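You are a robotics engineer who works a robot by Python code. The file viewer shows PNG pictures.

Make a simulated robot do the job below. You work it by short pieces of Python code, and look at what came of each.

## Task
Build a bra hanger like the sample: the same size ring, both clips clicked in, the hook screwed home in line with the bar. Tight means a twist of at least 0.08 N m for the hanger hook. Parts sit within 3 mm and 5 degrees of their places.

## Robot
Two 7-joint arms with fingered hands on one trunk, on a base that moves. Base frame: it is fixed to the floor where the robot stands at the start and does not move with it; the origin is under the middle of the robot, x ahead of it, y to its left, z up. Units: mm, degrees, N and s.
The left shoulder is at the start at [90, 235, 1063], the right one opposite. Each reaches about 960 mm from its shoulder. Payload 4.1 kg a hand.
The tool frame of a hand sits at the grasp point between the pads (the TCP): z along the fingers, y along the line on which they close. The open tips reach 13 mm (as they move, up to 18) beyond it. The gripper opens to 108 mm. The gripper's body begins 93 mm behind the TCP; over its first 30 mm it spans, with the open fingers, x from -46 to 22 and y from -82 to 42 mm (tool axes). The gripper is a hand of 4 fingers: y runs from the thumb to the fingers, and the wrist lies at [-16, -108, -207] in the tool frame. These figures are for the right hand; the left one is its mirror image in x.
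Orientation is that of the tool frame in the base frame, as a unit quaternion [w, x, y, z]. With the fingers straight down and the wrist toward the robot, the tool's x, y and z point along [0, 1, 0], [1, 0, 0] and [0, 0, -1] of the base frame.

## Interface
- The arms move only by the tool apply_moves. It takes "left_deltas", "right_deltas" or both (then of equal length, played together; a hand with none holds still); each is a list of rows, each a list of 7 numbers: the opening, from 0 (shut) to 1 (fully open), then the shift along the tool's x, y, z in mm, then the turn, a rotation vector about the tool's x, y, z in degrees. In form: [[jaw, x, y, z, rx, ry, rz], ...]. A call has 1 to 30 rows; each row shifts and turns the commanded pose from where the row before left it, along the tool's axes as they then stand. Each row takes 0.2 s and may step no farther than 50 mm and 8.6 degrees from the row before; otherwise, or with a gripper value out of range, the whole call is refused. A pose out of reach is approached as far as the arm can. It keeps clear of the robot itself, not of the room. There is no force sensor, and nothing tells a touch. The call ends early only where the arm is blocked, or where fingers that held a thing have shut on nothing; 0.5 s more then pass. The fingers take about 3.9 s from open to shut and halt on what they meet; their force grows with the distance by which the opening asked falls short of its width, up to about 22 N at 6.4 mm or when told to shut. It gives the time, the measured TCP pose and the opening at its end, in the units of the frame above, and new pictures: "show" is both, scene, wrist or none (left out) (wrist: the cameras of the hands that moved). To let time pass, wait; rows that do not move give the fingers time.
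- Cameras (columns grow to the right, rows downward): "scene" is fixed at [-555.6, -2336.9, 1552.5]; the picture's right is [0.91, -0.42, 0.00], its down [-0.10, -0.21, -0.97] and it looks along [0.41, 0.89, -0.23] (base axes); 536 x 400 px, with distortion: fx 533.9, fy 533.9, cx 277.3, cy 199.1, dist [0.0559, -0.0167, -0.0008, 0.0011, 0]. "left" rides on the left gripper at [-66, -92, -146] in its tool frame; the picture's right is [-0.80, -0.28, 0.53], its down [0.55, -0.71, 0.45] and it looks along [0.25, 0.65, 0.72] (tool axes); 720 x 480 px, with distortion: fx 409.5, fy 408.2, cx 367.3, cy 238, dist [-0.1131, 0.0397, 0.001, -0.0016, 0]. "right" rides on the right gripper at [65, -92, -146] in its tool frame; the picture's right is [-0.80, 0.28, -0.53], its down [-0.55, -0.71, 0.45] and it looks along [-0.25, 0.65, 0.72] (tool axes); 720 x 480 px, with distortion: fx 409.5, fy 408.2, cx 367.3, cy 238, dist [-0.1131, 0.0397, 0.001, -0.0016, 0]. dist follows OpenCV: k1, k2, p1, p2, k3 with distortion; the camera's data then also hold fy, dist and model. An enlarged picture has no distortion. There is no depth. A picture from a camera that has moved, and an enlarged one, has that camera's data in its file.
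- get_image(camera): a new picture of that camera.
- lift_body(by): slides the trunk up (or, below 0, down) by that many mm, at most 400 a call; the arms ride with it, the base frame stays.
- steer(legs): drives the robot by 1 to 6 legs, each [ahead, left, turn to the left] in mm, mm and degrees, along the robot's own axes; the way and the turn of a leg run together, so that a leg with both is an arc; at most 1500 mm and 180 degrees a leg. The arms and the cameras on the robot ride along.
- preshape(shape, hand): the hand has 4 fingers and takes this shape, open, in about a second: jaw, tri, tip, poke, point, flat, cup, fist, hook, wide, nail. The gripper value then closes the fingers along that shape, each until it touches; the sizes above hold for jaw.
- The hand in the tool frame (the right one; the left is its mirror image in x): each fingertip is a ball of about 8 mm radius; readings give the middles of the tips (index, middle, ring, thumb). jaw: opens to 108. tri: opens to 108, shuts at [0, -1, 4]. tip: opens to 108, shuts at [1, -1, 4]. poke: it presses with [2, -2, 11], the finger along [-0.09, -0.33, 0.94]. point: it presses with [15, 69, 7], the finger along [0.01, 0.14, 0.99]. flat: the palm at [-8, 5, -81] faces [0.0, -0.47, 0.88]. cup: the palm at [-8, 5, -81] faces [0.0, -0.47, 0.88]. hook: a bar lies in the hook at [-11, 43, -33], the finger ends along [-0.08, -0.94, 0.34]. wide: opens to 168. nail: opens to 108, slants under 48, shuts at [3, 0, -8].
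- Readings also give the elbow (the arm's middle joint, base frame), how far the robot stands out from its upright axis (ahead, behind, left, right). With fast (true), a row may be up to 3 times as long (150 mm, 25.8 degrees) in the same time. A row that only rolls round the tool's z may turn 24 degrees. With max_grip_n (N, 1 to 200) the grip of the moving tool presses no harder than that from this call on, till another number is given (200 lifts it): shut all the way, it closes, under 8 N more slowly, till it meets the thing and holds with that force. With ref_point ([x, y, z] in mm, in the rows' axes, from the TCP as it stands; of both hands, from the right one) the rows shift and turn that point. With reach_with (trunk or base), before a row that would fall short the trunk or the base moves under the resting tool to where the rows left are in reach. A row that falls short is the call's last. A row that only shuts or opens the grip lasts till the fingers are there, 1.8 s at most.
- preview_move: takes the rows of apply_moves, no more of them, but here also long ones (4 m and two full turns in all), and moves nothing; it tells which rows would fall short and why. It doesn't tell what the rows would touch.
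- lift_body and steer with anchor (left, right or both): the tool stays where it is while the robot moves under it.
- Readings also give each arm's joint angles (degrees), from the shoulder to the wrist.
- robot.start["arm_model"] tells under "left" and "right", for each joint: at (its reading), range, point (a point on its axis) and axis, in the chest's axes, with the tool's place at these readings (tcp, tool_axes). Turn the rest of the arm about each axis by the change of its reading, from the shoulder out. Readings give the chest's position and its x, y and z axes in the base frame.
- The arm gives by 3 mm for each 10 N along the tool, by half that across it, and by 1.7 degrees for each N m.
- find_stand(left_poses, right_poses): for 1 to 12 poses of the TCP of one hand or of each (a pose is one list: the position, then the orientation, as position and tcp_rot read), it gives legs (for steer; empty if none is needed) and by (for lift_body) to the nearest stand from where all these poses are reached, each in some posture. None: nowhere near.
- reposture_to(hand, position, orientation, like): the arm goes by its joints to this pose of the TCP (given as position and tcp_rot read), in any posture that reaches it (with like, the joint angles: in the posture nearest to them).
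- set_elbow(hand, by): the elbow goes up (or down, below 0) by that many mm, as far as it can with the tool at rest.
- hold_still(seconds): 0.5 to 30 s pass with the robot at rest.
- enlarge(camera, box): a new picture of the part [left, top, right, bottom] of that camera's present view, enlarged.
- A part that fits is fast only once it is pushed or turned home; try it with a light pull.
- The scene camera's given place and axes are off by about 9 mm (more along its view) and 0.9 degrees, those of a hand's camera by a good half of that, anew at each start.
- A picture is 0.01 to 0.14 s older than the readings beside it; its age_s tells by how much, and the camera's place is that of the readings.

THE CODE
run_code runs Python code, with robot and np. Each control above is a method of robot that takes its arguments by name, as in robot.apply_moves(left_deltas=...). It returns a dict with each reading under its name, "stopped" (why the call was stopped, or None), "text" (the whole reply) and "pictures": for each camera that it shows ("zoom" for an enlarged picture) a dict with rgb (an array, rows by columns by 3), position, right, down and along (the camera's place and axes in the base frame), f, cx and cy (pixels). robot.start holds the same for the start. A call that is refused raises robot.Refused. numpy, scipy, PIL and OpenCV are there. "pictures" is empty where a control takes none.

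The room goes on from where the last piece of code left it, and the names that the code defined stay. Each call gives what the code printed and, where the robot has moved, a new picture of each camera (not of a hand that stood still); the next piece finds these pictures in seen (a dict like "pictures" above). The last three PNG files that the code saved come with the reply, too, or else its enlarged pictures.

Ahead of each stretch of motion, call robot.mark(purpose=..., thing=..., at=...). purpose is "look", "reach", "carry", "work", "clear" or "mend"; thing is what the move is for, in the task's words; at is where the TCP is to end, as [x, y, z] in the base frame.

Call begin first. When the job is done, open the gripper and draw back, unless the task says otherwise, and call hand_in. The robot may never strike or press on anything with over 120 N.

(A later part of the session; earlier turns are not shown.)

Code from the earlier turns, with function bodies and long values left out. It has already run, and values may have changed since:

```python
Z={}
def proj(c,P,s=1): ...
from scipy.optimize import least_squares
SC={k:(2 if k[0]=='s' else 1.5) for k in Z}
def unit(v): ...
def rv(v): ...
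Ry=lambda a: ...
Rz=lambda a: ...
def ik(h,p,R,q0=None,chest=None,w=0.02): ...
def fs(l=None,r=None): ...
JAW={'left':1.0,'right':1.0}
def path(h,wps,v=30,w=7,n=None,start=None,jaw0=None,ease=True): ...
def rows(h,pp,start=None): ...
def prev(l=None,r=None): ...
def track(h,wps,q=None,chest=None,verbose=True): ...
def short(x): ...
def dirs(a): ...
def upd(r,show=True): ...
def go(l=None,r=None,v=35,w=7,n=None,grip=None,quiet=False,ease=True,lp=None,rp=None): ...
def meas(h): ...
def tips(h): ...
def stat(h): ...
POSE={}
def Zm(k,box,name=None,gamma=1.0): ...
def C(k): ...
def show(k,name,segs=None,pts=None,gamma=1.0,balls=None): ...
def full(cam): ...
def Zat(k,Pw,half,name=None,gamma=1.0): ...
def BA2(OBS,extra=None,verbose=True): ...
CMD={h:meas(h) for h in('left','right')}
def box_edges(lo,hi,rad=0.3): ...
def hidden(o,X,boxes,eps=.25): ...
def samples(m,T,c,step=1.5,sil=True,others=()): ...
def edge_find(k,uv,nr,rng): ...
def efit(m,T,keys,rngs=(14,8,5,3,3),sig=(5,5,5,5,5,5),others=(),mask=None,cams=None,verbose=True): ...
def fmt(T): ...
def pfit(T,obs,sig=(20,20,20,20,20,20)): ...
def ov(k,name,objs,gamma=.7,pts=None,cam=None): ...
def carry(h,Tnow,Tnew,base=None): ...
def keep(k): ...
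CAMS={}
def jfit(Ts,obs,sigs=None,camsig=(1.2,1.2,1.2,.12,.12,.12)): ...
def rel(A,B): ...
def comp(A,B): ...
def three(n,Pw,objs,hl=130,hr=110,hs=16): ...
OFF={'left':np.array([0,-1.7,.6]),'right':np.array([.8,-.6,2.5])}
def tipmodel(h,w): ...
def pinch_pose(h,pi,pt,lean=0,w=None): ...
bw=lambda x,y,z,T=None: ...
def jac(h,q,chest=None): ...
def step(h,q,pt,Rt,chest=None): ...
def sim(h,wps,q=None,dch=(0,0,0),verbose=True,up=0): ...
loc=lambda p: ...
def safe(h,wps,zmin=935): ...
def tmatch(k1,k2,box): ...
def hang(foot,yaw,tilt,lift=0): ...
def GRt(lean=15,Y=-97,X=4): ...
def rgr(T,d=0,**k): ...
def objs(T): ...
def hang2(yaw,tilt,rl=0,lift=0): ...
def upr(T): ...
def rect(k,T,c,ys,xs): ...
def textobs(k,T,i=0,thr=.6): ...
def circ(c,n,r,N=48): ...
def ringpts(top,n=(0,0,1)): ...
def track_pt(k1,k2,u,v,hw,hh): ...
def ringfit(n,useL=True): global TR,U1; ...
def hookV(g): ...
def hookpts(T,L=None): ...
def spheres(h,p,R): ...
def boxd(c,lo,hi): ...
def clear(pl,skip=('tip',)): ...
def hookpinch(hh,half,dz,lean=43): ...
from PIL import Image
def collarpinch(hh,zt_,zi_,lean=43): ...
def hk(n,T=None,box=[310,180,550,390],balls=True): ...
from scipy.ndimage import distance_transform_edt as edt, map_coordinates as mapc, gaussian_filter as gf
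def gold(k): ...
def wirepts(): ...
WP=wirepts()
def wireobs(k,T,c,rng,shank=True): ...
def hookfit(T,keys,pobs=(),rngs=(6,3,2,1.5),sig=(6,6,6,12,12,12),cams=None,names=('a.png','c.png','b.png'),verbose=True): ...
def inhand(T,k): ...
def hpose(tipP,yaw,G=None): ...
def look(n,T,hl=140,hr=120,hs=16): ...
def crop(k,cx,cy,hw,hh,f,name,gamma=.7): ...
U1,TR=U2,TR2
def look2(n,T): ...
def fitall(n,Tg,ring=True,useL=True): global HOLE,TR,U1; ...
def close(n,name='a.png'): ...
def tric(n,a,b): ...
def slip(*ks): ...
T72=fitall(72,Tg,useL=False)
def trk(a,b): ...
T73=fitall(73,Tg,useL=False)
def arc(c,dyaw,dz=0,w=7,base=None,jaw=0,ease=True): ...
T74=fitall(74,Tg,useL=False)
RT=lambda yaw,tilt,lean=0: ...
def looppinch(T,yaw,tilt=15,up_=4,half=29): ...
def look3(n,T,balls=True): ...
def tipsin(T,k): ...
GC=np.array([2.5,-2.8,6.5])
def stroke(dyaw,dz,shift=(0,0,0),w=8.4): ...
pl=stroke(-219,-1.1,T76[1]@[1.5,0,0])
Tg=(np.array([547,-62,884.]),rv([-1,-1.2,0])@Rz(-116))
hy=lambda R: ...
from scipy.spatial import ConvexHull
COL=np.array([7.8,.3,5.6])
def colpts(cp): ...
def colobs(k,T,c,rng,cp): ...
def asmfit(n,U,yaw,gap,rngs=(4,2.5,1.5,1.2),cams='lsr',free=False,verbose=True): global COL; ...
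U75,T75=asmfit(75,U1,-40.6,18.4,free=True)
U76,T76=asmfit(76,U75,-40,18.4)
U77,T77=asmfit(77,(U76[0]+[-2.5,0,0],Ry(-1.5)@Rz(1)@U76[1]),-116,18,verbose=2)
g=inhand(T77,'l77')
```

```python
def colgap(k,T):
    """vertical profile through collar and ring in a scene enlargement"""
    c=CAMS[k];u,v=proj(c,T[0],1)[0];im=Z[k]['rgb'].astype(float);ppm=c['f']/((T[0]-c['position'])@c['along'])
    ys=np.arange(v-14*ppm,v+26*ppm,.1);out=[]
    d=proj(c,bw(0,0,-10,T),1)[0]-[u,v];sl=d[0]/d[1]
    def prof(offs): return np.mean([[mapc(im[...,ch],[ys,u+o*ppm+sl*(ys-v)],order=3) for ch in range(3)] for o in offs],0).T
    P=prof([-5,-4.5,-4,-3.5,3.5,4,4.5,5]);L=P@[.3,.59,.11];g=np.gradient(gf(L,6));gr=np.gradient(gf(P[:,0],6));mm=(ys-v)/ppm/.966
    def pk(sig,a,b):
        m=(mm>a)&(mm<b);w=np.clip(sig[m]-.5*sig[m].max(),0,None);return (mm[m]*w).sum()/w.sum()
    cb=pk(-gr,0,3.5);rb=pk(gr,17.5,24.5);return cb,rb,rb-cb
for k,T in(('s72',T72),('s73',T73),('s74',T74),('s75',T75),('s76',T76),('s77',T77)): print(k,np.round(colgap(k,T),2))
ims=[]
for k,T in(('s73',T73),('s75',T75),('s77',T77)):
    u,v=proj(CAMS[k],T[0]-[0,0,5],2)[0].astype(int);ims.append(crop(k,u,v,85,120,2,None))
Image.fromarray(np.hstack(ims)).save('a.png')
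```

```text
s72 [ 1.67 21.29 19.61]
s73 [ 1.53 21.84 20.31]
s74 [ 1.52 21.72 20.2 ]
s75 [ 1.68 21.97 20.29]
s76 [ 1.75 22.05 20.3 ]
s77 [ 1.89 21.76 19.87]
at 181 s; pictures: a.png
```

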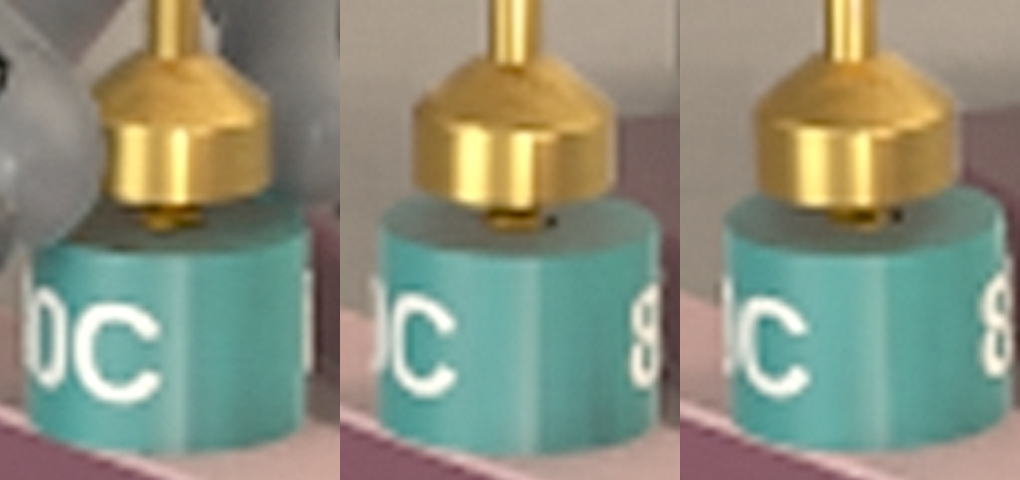

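```python
def drivepose(L,hookyaw,flip=False,lag=0):
    """tips just behind the two sides of the loop (clockwise drive); L loop centre"""
    Rr=Rz(hookyaw+lag+(180 if flip else 0))
    return pinch_pose('left',L+Rr@[20.3,8,-4],L+Rr@[-19.1,-9.5,7.6])
OFF['left']=np.array([.8,.2,.4])
L0=np.array([548.5,-61.3,942.])
DP=drivepose(L0,-115.4,lag=7);print(DP,hy(DP[1]))
p,R=CMD['left'];JO=60/108;dy=hy(DP[1])-hy(R)
p1=L0+Rz(-dy)@(DP[0]-L0)
pl=[(p+(p1-p)*i/6,R,JO) for i in range(1,7)]+path('left',[(DP[0],DP[1],JO)],start=(p1,R),jaw0=JO,w=8.2)
print(len(pl),p1-p,clear(pl),short(prev(l=pl)))
robot.mark(purpose='mend',thing='hanger hook',at=[float(x) for x in DP[0]])
go(lp=pl)
look3(78,T77);U78,T78=asmfit(78,(U77[0]+[1,0,0],Ry(.7)@U77[1]),-115.4,18.2);tipsin(T78,'l78');g=inhand(T78,'l78');print('loop centre in tool',bw(0,0,57.8,g))
def actoff(k): return POSE[k]['left'][0]+CAMS[k]['position']-C(k)['position']-CMD['left'][0]
print('actual-cmd',actoff('l78'))
```

```text
(array([546.444, -63.009, 946.779]), array([[ 0.99 ,  0.142, -0.022],
       [ 0.143, -0.962,  0.231],
       [ 0.011, -0.231, -0.973]]), np.float64(0.2744901159554434)) -81.59786093364353
16 [ 0.345 -0.963 -2.221] {'sample': (97, 'knuck', 15), 'right': (17, 'knuck', 7), 'hanger': (74, 'pip', 15), 'table': (150, 'pip', 4)} every row is in reach
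t 185.7 left pos [546.1 -62.8 946.6] err [-0.344  0.209 -0.179] rot err [0.05, -0.04, -0.48] w 62.2 
  q [123.2, 32.5, -127.7, 94.4, -24.7, 29.6, 135.5] elbow [412.8, 248.7, 1351.3] chest [4.9, -2.0, 1119.1] 
  tips [[0.4, 36.9, 3.3], [9.4, -4.2, -51.5], [26.9, -8.2, -59.8], [3.6, -37.9, 3.1]]
78 bar [551.1 -61.1 853.1] yaw 100.9 up [0.009 0.004 1.   ] | hook yaw -115.8 rel 143.3 (sd 0.6) height 18.62 (sd 0.24) loop c [551.8 -60.8 942.3] n 82 74 7 rms 0.69 cam [-0.2 -0.3 -1.   0.1  0.   0.1 -0.4  0.2  0.6]
tips in hook frame [[33.6, 15.6, 49.1], [-28.5, -22.3, 66.9]]
  in hand [ 5.  12.9 59.7] axis [ 0.021 -0.235 -0.972] lean 13.6 X [-0.553  0.807 -0.207]
loop centre in tool [ 6.186 -0.677  3.576]
actual-cmd [-0.571 -0.072 -1.212]
at 186 s; pictures: scene, left, a.png, c.png, b.png
```

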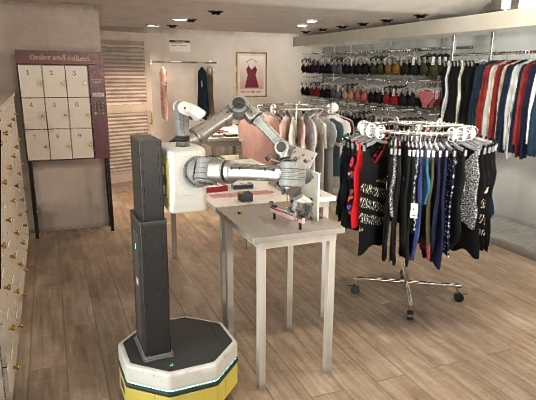

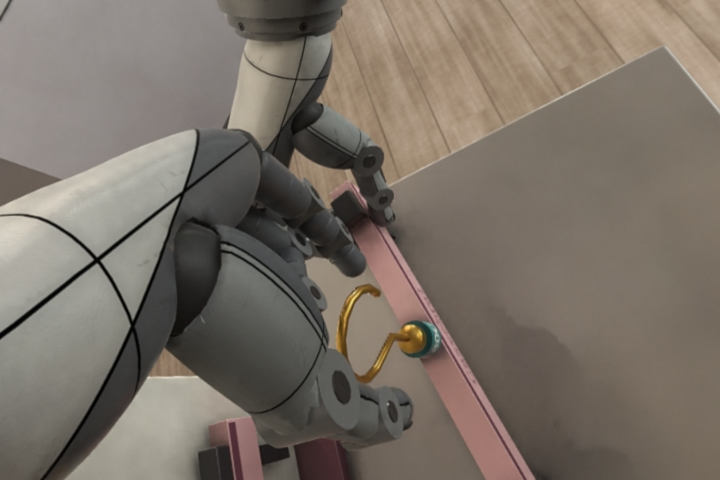

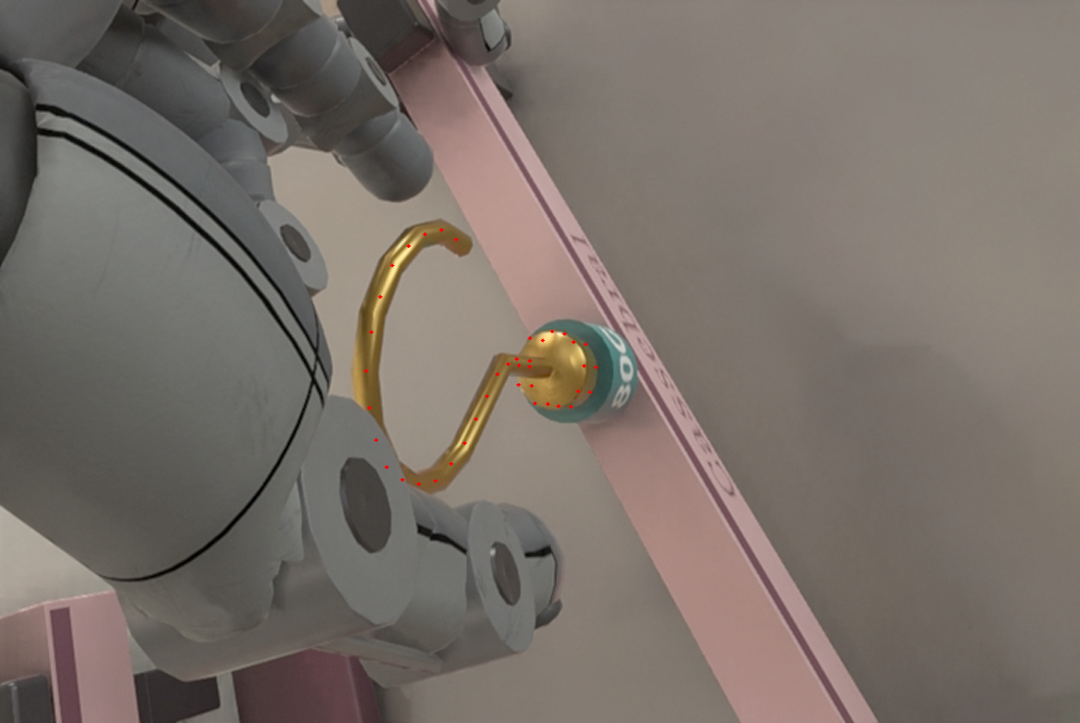

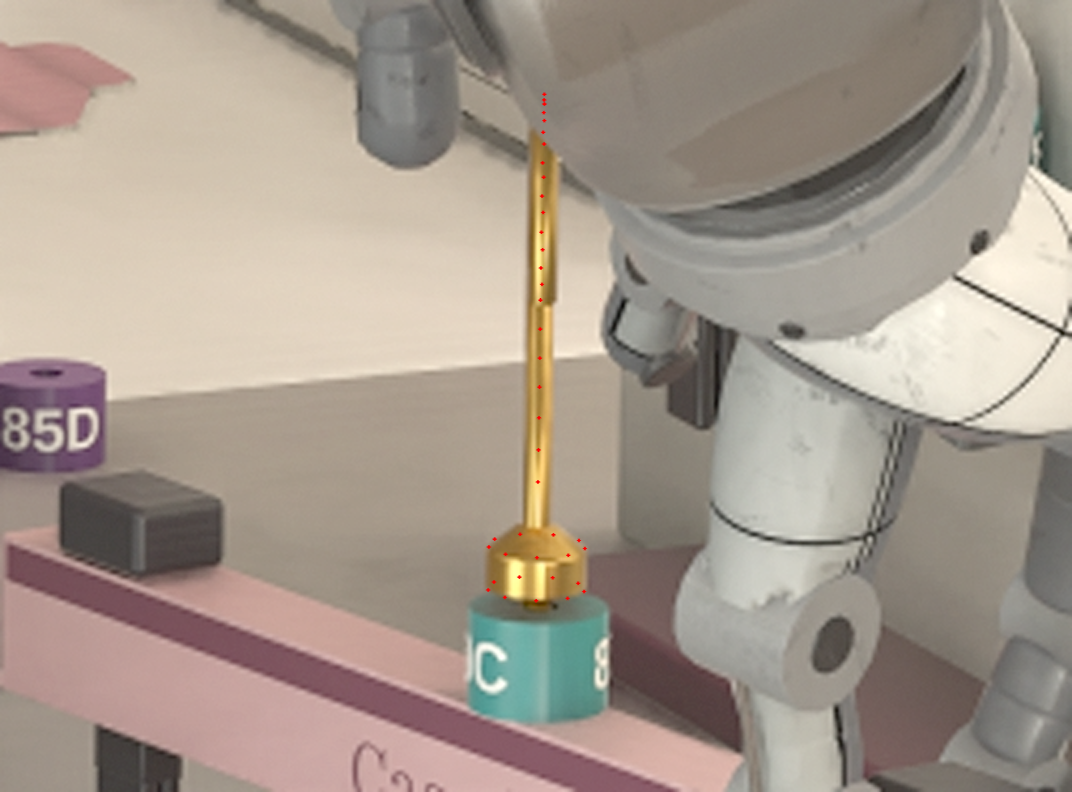

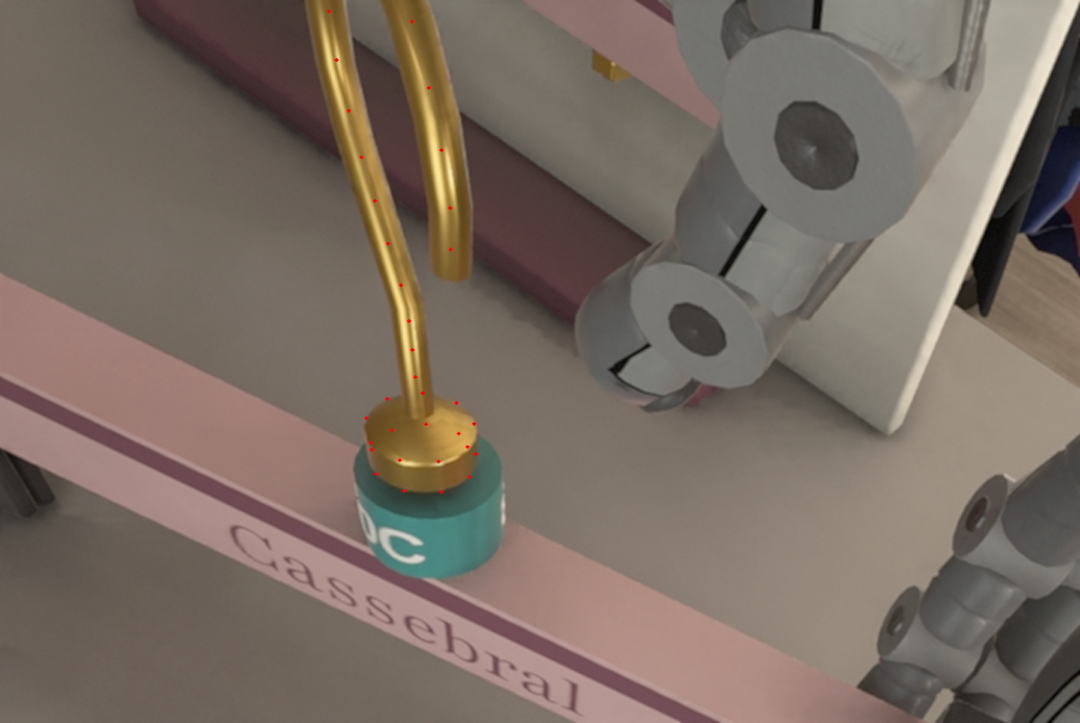

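```python
def sub(k1,k2,box):
    s=SC[k1];x0,y0,x1,y1=[int(b/s) for b in box];a=gf(Z[k1]['rgb'].astype(float),(.8,.8,0));b=gf(Z[k2]['rgb'].astype(float),(.8,.8,0));yy,xx=np.mgrid[y0:y1,x0:x1]
    A=a[y0:y1,x0:x1]
    f=lambda d:(np.stack([mapc(b[...,c],[yy+d[1],xx+d[0]],order=1) for c in range(3)],-1)*(1+d[2]/100)-A).ravel()
    r=least_squares(f,[0.01,0.01,0],loss='soft_l1',f_scale=4,diff_step=None);return np.round(r.x[:2]*s,2)
for nm,c,box in(('collar','s',(480,530,595,606)),('ring','s',(462,625,615,728)),('collar','r',(360,420,485,500)),('ring','r',(355,515,510,585))): print(nm,c,sub(c+'75',c+'78',box))
print(colgap('s78',T78))
Image.fromarray(np.vstack([np.hstack([crop(k,537,600,85,60,3,None) for k in('s75','s78')]),np.hstack([crop(k,425,460,85,60,3,None) for k in('r75','r78')])])).save('a.png')
```

```text
collar s [0.34 0.28]
ring s [ 0.22 -0.8 ]
collar r [-0.07 -1.19]
ring r [-0.33 -1.6 ]
(np.float64(1.5890982975003947), np.float64(21.591703475247087), np.float64(20.00260517774669))
at 186 s; pictures: a.png
```

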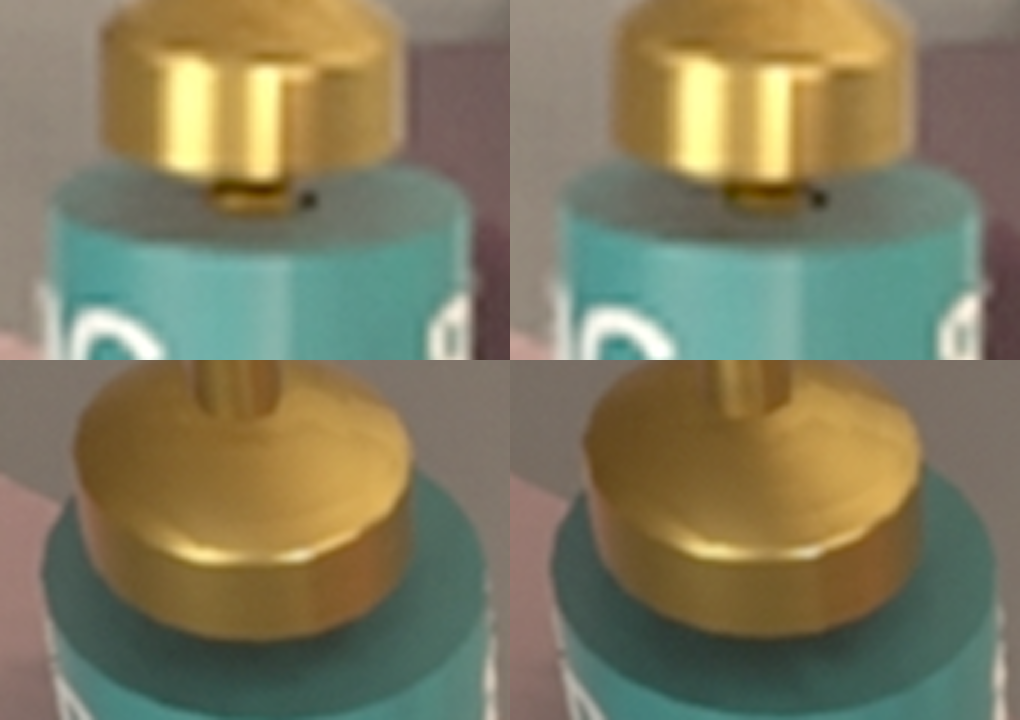

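```python
OFF['left']=np.array([-1,.5,-.9]);L0=np.array([551.6,-61.,942.3])
DP=drivepose(L0,-115.8,lag=7);p,R=CMD['left'];JD=30/108
pl=[(p+(DP[0]-p)*min(1,i/3),DP[1],JD) for i in range(1,6)]
N=19;wt=np.ones(N);wt[0]=wt[-1]=.5
pl+=[drivepose(L0,-108.8-150.3*t)[:2]+(JD,) for t in np.cumsum(wt)/wt.sum()]
print(len(pl),clear(pl),short(prev(l=pl)))
robot.mark(purpose='work',thing='hanger hook',at=[float(x) for x in pl[-1][0]])
go(lp=pl,grip=12)
Tg=(T78[0],Rz(-143)@T78[1]);look3(79,Tg);U79,T79=asmfit(79,U78,-259,18.3);tipsin(T79,'l79');g=inhand(T79,'l79');print('loop centre in tool',bw(0,0,57.8,g),'actual-cmd',actoff('l79'),colgap('s79',T79))
```

```text
24 {'sample': (73, 'cam', 23), 'right': (19, 'knuck', 12), 'hanger': (74, 'pip', 0), 'table': (151, 'pip', 0)} every row is in reach
t 191.0 left pos [553.7 -59.5 947.3] err [ 0.743  0.069 -1.079] rot err [0.29, -0.04, -0.4] w 26.0 
  q [112.2, 20.4, -106.8, 70.3, -52.2, 92.1, 6.8] elbow [449.2, 180.7, 1277.4] chest [5.0, -2.5, 1119.4] 
  tips [[-0.2, 22.3, 5.4], [9.4, -4.2, -51.5], [26.7, -6.9, -59.8], [1.2, -22.8, 3.6]]
79 bar [551.9 -61.1 853. ] yaw 100.4 up [0.013 0.003 1.   ] | hook yaw 99.2 rel -1.2 (sd 0.7) height 18.25 (sd 0.23) loop c [553.1 -60.8 941.8] n 68 70 4 rms 0.61 cam [ 0.5  0.6  2.6  0.  -0.  -0.1 -0.7 -0.2  0.5]
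tips in hook frame [[19.9, 8.1, 55.4], [-19.2, -11.0, 67.7]]
  in hand [ 2.2 14.5 64.3] axis [-0.005 -0.233 -0.972] lean 13.5 X [-0.468  0.86  -0.204]
loop centre in tool [1.954 0.982 8.061] actual-cmd [1.196 0.665 1.507] (np.float64(1.5789198539629317), np.float64(21.292963869982234), np.float64(19.7140440160193))
at 191 s; pictures: scene, left, a.png, c.png, b.png
```

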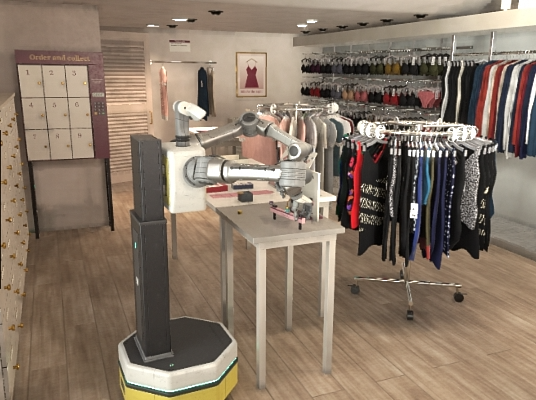

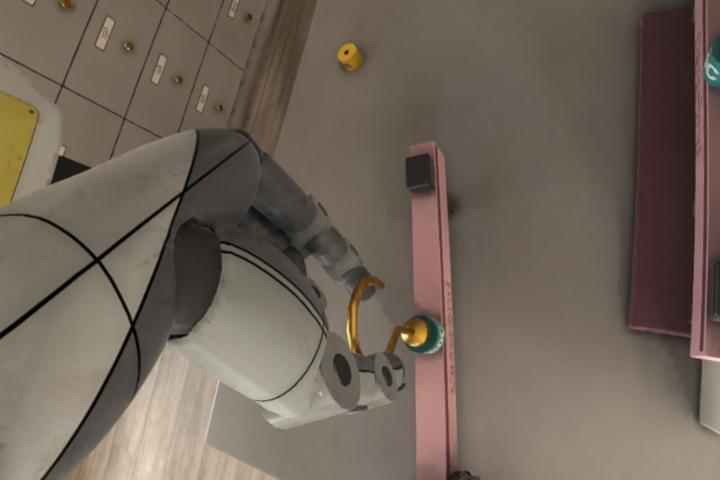

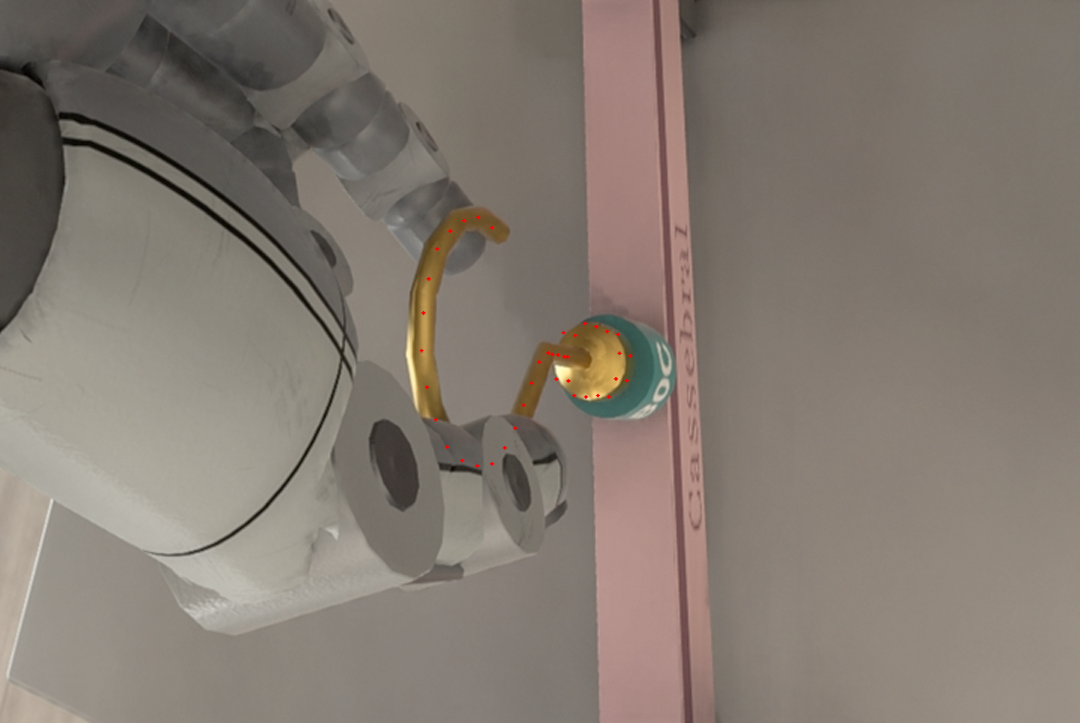

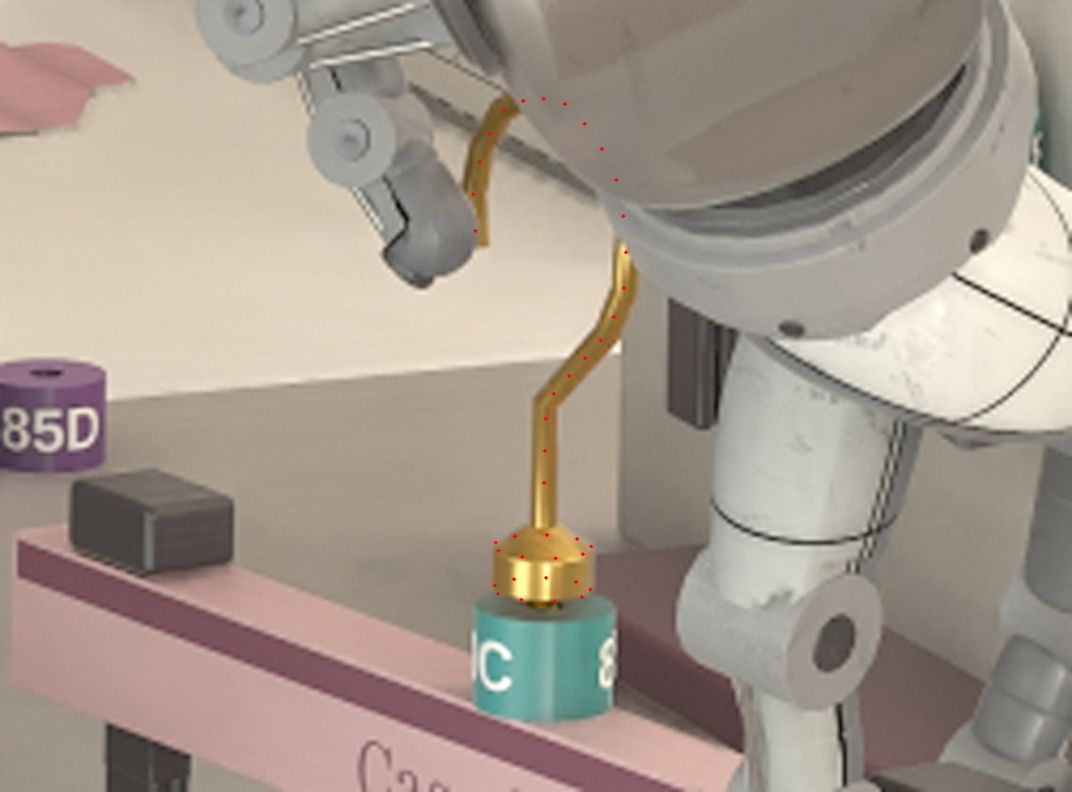

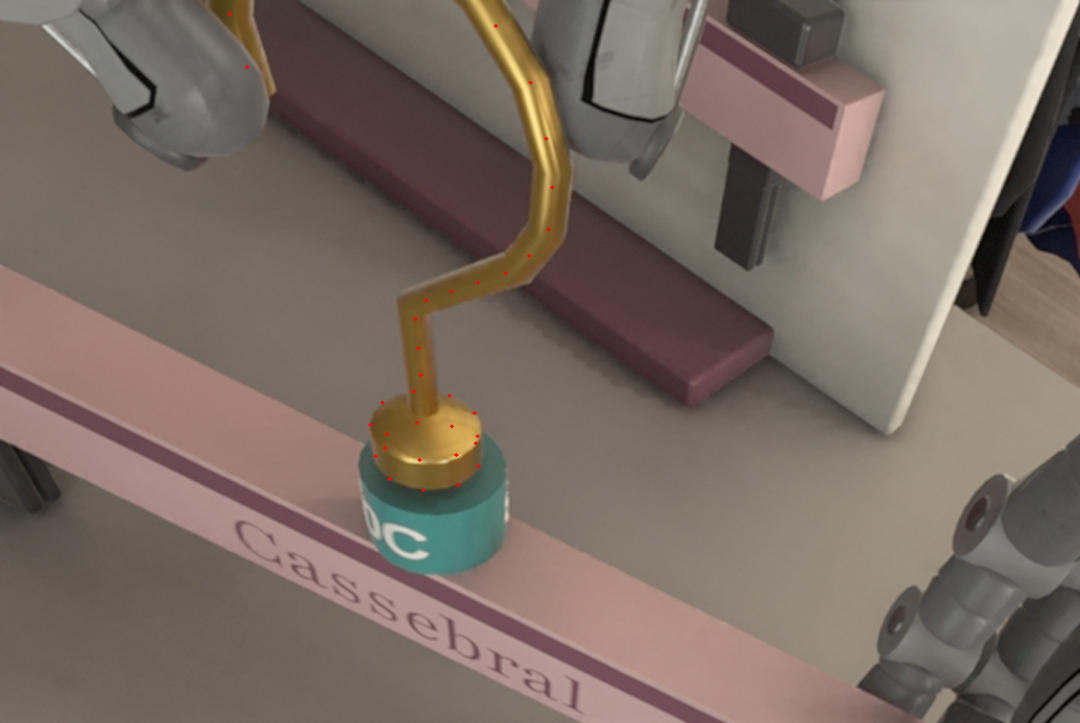

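```python
OFF['left']=np.array([.8,.6,.3])
RH0=CMD['left'][1];HY0=-232.0;print(hy(RH0)-360)
def crankpose(L,hookyaw,handyaw,w):
    R=Rz(handyaw-HY0)@RH0;t=tipmodel('left',w)[1]
    return (L+Rz(hookyaw)@[-20.3,-10,7.3]-R@t-OFF['left'],R,w/108)
ys=-260.8-np.cumsum([3,5,6,7,9,12,16]+[20]*14+[14,8]);print(ys[-1])
pl=[crankpose(L0+[0,0,-.4+(y+260)/450],y,HY0-min(38,5.5*(i+1)),min(65,30+5*(i+1))) for i,y in enumerate(ys)]
print(len(pl),clear(pl),short(prev(l=pl)))
def idx(pl,ys): return [np.round(Rz(-y)@(a[0]+OFF['left']+a[1]@tipmodel('left',a[2]*108)[0]-L0)).astype(int).tolist() for a,y in zip(pl,ys)]
print(idx(pl,ys))
robot.mark(purpose='work',thing='hanger hook',at=[float(x) for x in pl[-1][0]])
go(lp=pl)
look3(80,T79);U80,T80=asmfit(80,U78,-260.8,17.5);tipsin(T80,'l80');print('actual-cmd',actoff('l80'),colgap('s80',T80))
```

```text
-232.29786093364342
-620.8
23 {'sample': (67, 'cam', 19), 'right': (63, 'palm', 0), 'hanger': (69, 'pip', 22), 'table': (145, 'pip', 22)} every row is in reach
[[24, 9, -6], [29, 10, -7], [33, 12, -8], [37, 15, -9], [40, 21, -11], [40, 31, -12], [35, 45, -13], [13, 60, -13], [-13, 67, -13], [-40, 65, -13], [-65, 54, -13], [-84, 35, -13], [-95, 10, -13], [-98, -17, -13], [-91, -43, -13], [-75, -65, -13], [-53, -80, -14], [-27, -87, -14], [0, -85, -14], [24, -74, -14], [43, -55, -14], [52, -38, -14], [55, -28, -14]]
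t 196.1 left pos [568.5 -39.6 940.3] err [-0.075  0.598 -1.245] rot err [0.05, -0.03, -0.2] w 67.9 
  q [112.9, 23.3, -105.3, 76.2, -67.3, 89.8, -25.0] elbow [446.7, 197.3, 1285.8] chest [4.8, -2.2, 1119.2] 
  tips [[-0.3, 39.9, 5.3], [9.4, -4.2, -51.5], [26.7, -6.9, -59.8], [4.4, -40.7, 2.9]]
80 bar [555.4 -64.4 853.2] yaw 102.1 up [0.169 0.062 0.984] | hook yaw 117.8 rel 15.9 (sd 3.3) height 18.65 (sd 0.85) loop c [570.5 -58.9 941. ] n 24 40 0 rms 1.15 cam [ 4.1  0.4 -0.1 -0.1  0.1  0.  -0.7 -0.9 -0.6]
tips in hook frame [[49.0, -31.5, 46.9], [-16.8, 12.9, 61.7]]
actual-cmd [ 3.986  0.987 -1.382] (np.float64(1.2000457934824325), np.float64(19.609915441725306), np.float64(18.409869648242875))
at 196 s; pictures: scene, left, a.png, c.png, b.png
```

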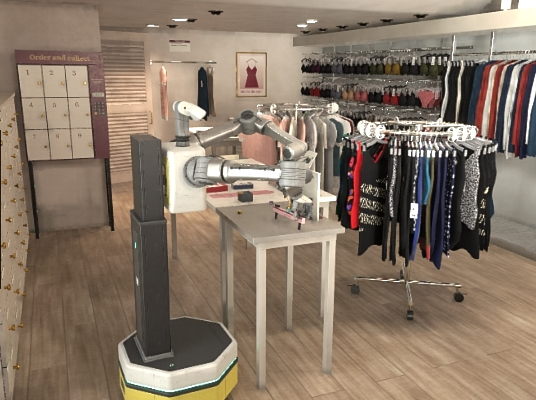

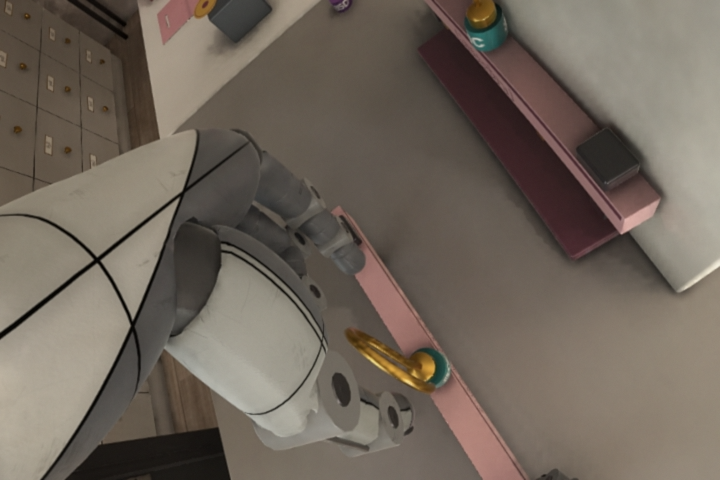

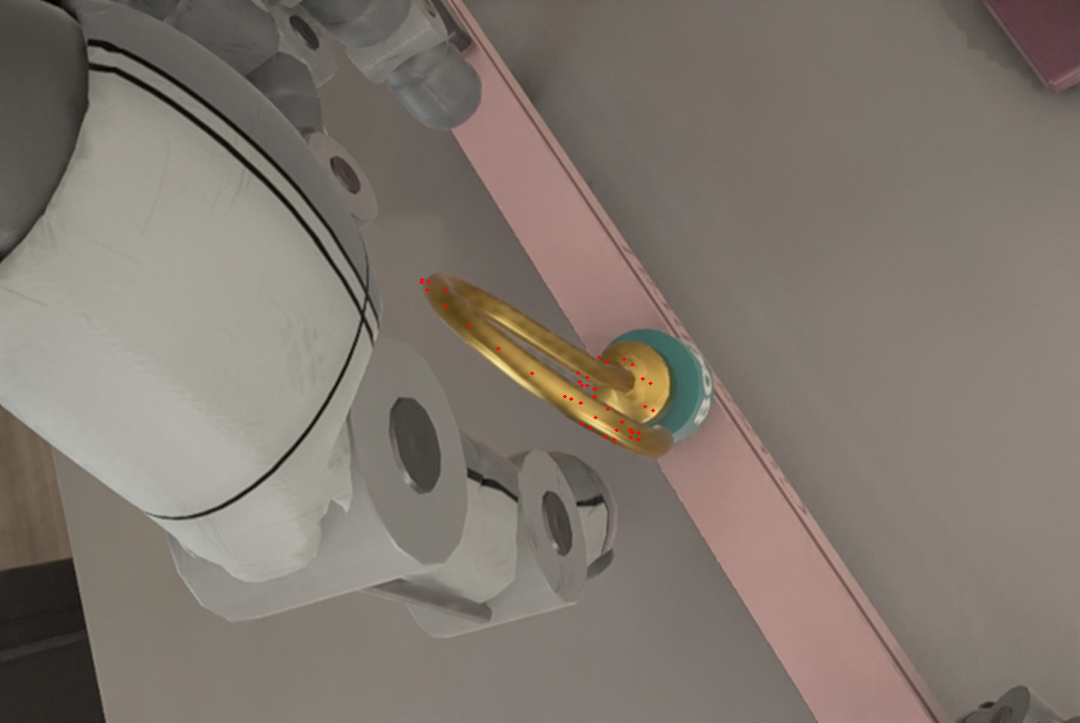

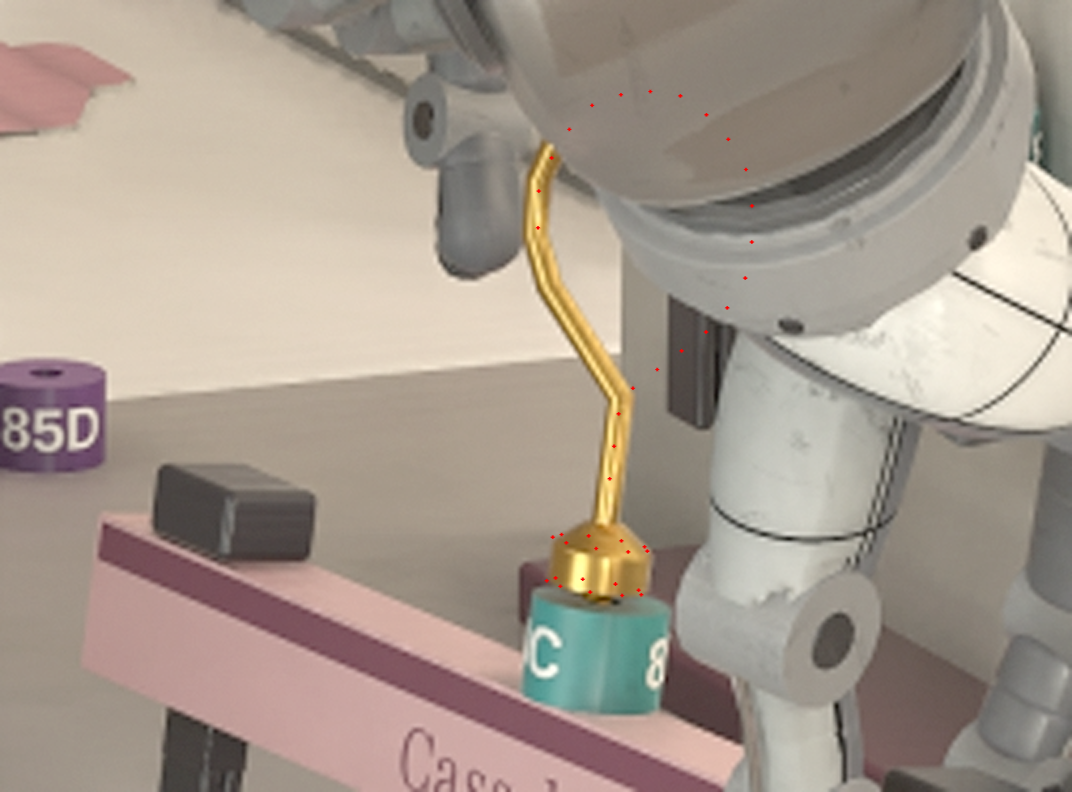

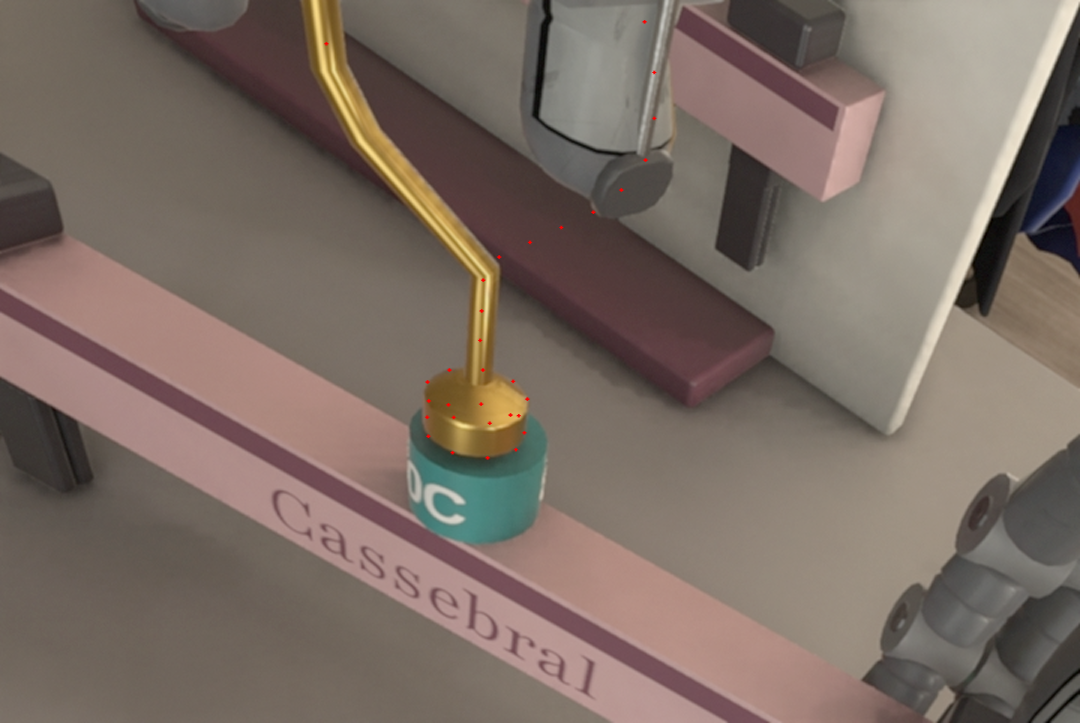

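```python
Ug=(U78[0]+[10,0,0],Ry(6)@Rz(-3.5)@U78[1])
U80,T80=asmfit(80,Ug,-60,17.9);U80,T80=asmfit(80,U80,np.degrees(np.arctan2(T80[1][1,0],T80[1][0,0])),17.9,verbose=2);tipsin(T80,'l80');print('actual-cmd',actoff('l80'),colgap('s80',T80));stat('right')
print('feet',bw(-49.8,106.8,0,U80),bw(-49.8,-106.8,0,U80),bw(-49.8,106.8,0,U78),bw(-49.8,-106.8,0,U78))
Zat('s80w',U80[0]+[0,0,20],32);ov('s80w','c.png',objs(U80));show('rf','b.png',gamma=.7)
```

```text
80 bar [558.1 -61.2 853. ] yaw 97.1 up [0.128 0.009 0.992] | hook yaw -62.6 rel -159.6 (sd 0.8) height 18.04 (sd 0.27) loop c [569.4 -60.3 940.9] n 50 60 4 rms 0.72 cam [ 0.9  0.9  1.  -0.  -0.  -0.1 -0.5 -0.7  0.3]
80 bar [558.1 -61.2 852.9] yaw 97.0 up [0.128 0.01  0.992] | hook yaw -62.6 rel -159.4 (sd 0.8) height 18.05 (sd 0.27) loop c [569.4 -60.3 940.9] n 50 60 4 rms 0.71 cam [ 0.9  0.9  1.  -0.  -0.  -0.1 -0.6 -0.7  0.3]
tips in hook frame [[-51.6, 29.5, 44.6], [13.9, -13.6, 64.0]]
actual-cmd [ 0.823  1.462 -0.287] (np.float64(0.9047742679548106), np.float64(19.8096308692518), np.float64(18.90485660129699))
t 196.1 right pos [ 569.1 -156.2  854.1] err [-1.475 -1.356  2.05 ] rot err [-0.04, 0.41, -0.19] w 15.1 
  q [73.5, 70.5, -78.9, 115.0, -118.2, 44.3, -113.3] elbow [334.4, -531.3, 1155.4] chest [4.8, -2.2, 1119.2] 
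  tips [[8.8, 15.3, 4.0], [-8.6, 13.0, 4.0], [-26.7, 10.9, -0.2], [0.2, -15.2, 2.7]]
feet [538.73   44.349 804.217] [ 564.609 -167.674  802.903] [530.381  43.537 803.056] [ 570.852 -166.193  803.551]
at 196 s; pictures: a.png, c.png, b.png
```

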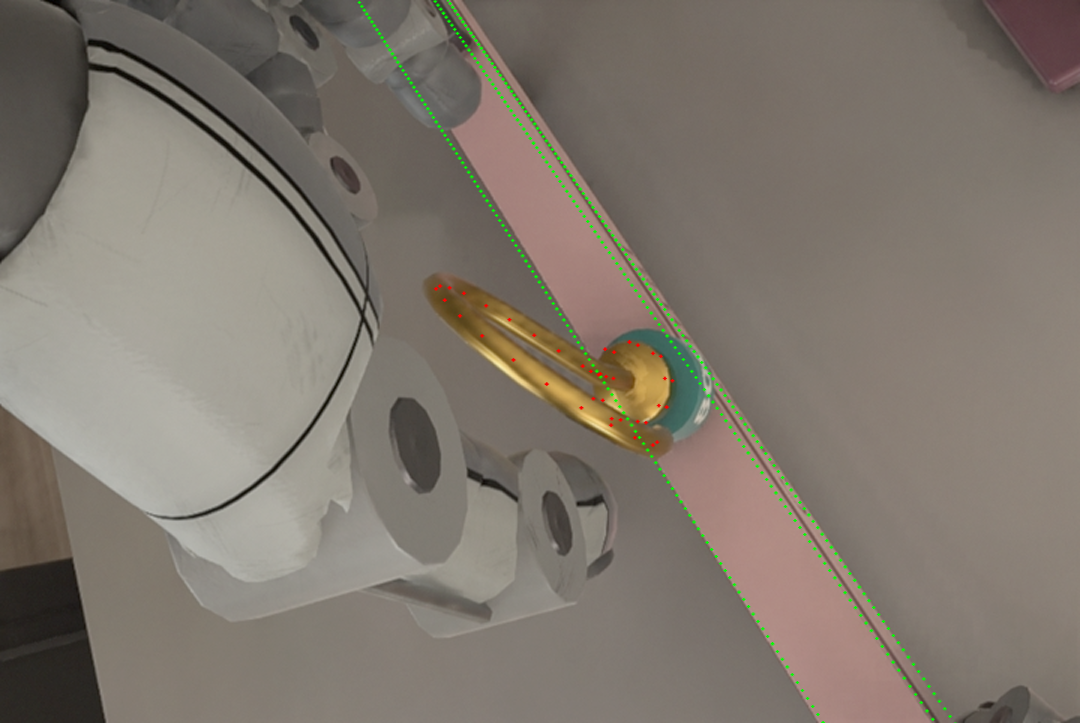

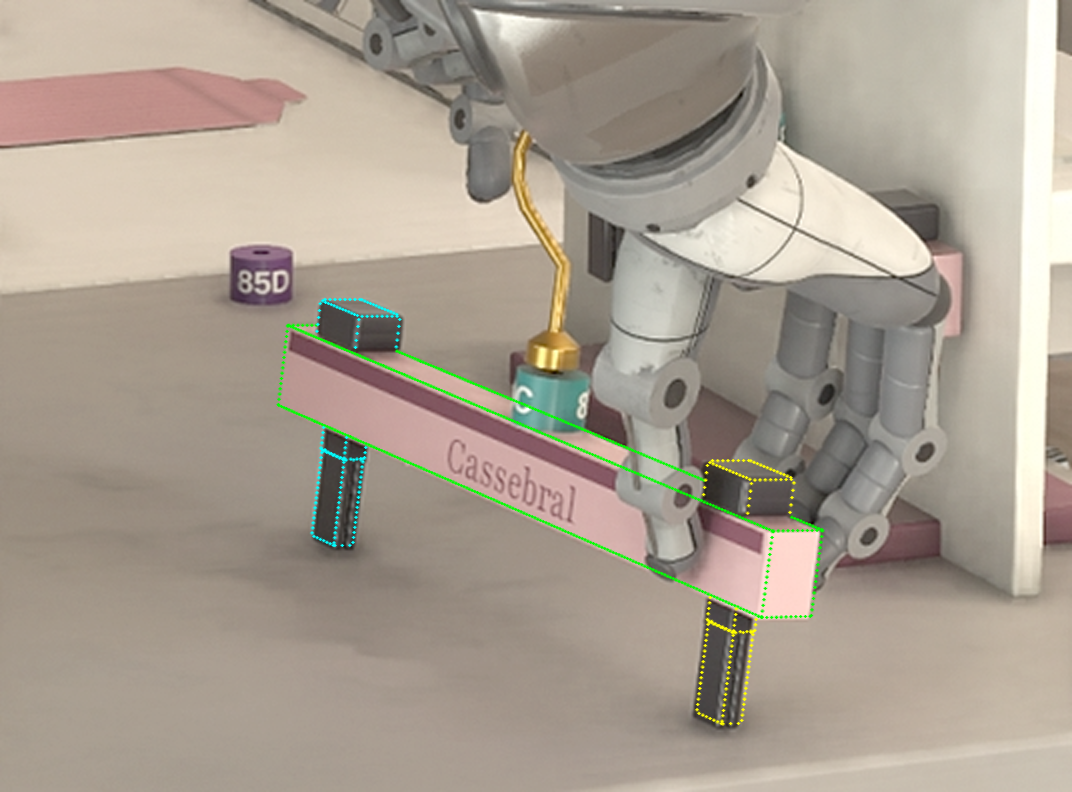

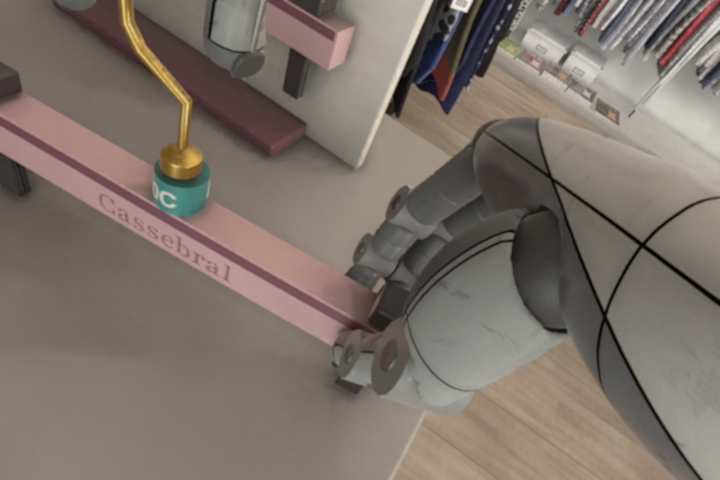

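```python
OFF['left']=np.array([.8,.9,.3])
p,R=CMD['left'];DP=drivepose(np.array([556,-61,941.5]),-297);print(DP[0]-p,hy(DP[1]))
pr,Rr=CMD['right'];JO=65/108
robot.mark(purpose='mend',thing='hanger bar',at=[float(x) for x in pr])
pl=[(p+(DP[0]-p)*t,DP[1],JO) for t in(.3,.75,1,1,1)]
go(lp=pl,rp=[(pr+[0,0,z],Rr,0) for z in(0,0,0,1.7,3.5)],grip=16)
az=lambda v:np.degrees(np.arctan2(v[1],v[0]))
look3(81,T80);Zat('s81w',U80[0]+[0,0,20],32);ov('s81w','c.png',objs(U80))
```

```text
[-11.907 -20.398   4.833] 89.80213906635653
t 197.6 left pos [555.2 -61.4 945.1] err [-1.468 -0.804 -1.279] rot err [0.05, -0.03, -0.3] w 67.9 
  q [113.7, 21.0, -104.3, 75.6, -66.2, 90.6, -23.3] elbow [442.4, 180.9, 1288.2] chest [4.9, -2.4, 1119.1] 
  tips [[-0.3, 39.9, 5.3], [9.4, -4.2, -51.5], [26.7, -6.9, -59.8], [4.4, -40.7, 2.9]]
t 197.6 right pos [ 568.9 -156.2  858. ] err [-1.675 -1.356  2.45 ] rot err [-0.01, 0.25, -0.13] w 15.1 
  q [73.7, 70.6, -78.8, 115.2, -118.0, 44.5, -113.4] elbow [335.6, -527.9, 1156.0] chest [4.9, -2.4, 1119.1] 
  tips [[9.4, 13.9, 4.1], [-8.6, 13.0, 4.0], [-26.7, 10.9, -0.2], [0.2, -16.5, 2.7]]
at 198 s; pictures: scene, left, a.png, b.png, c.png
```

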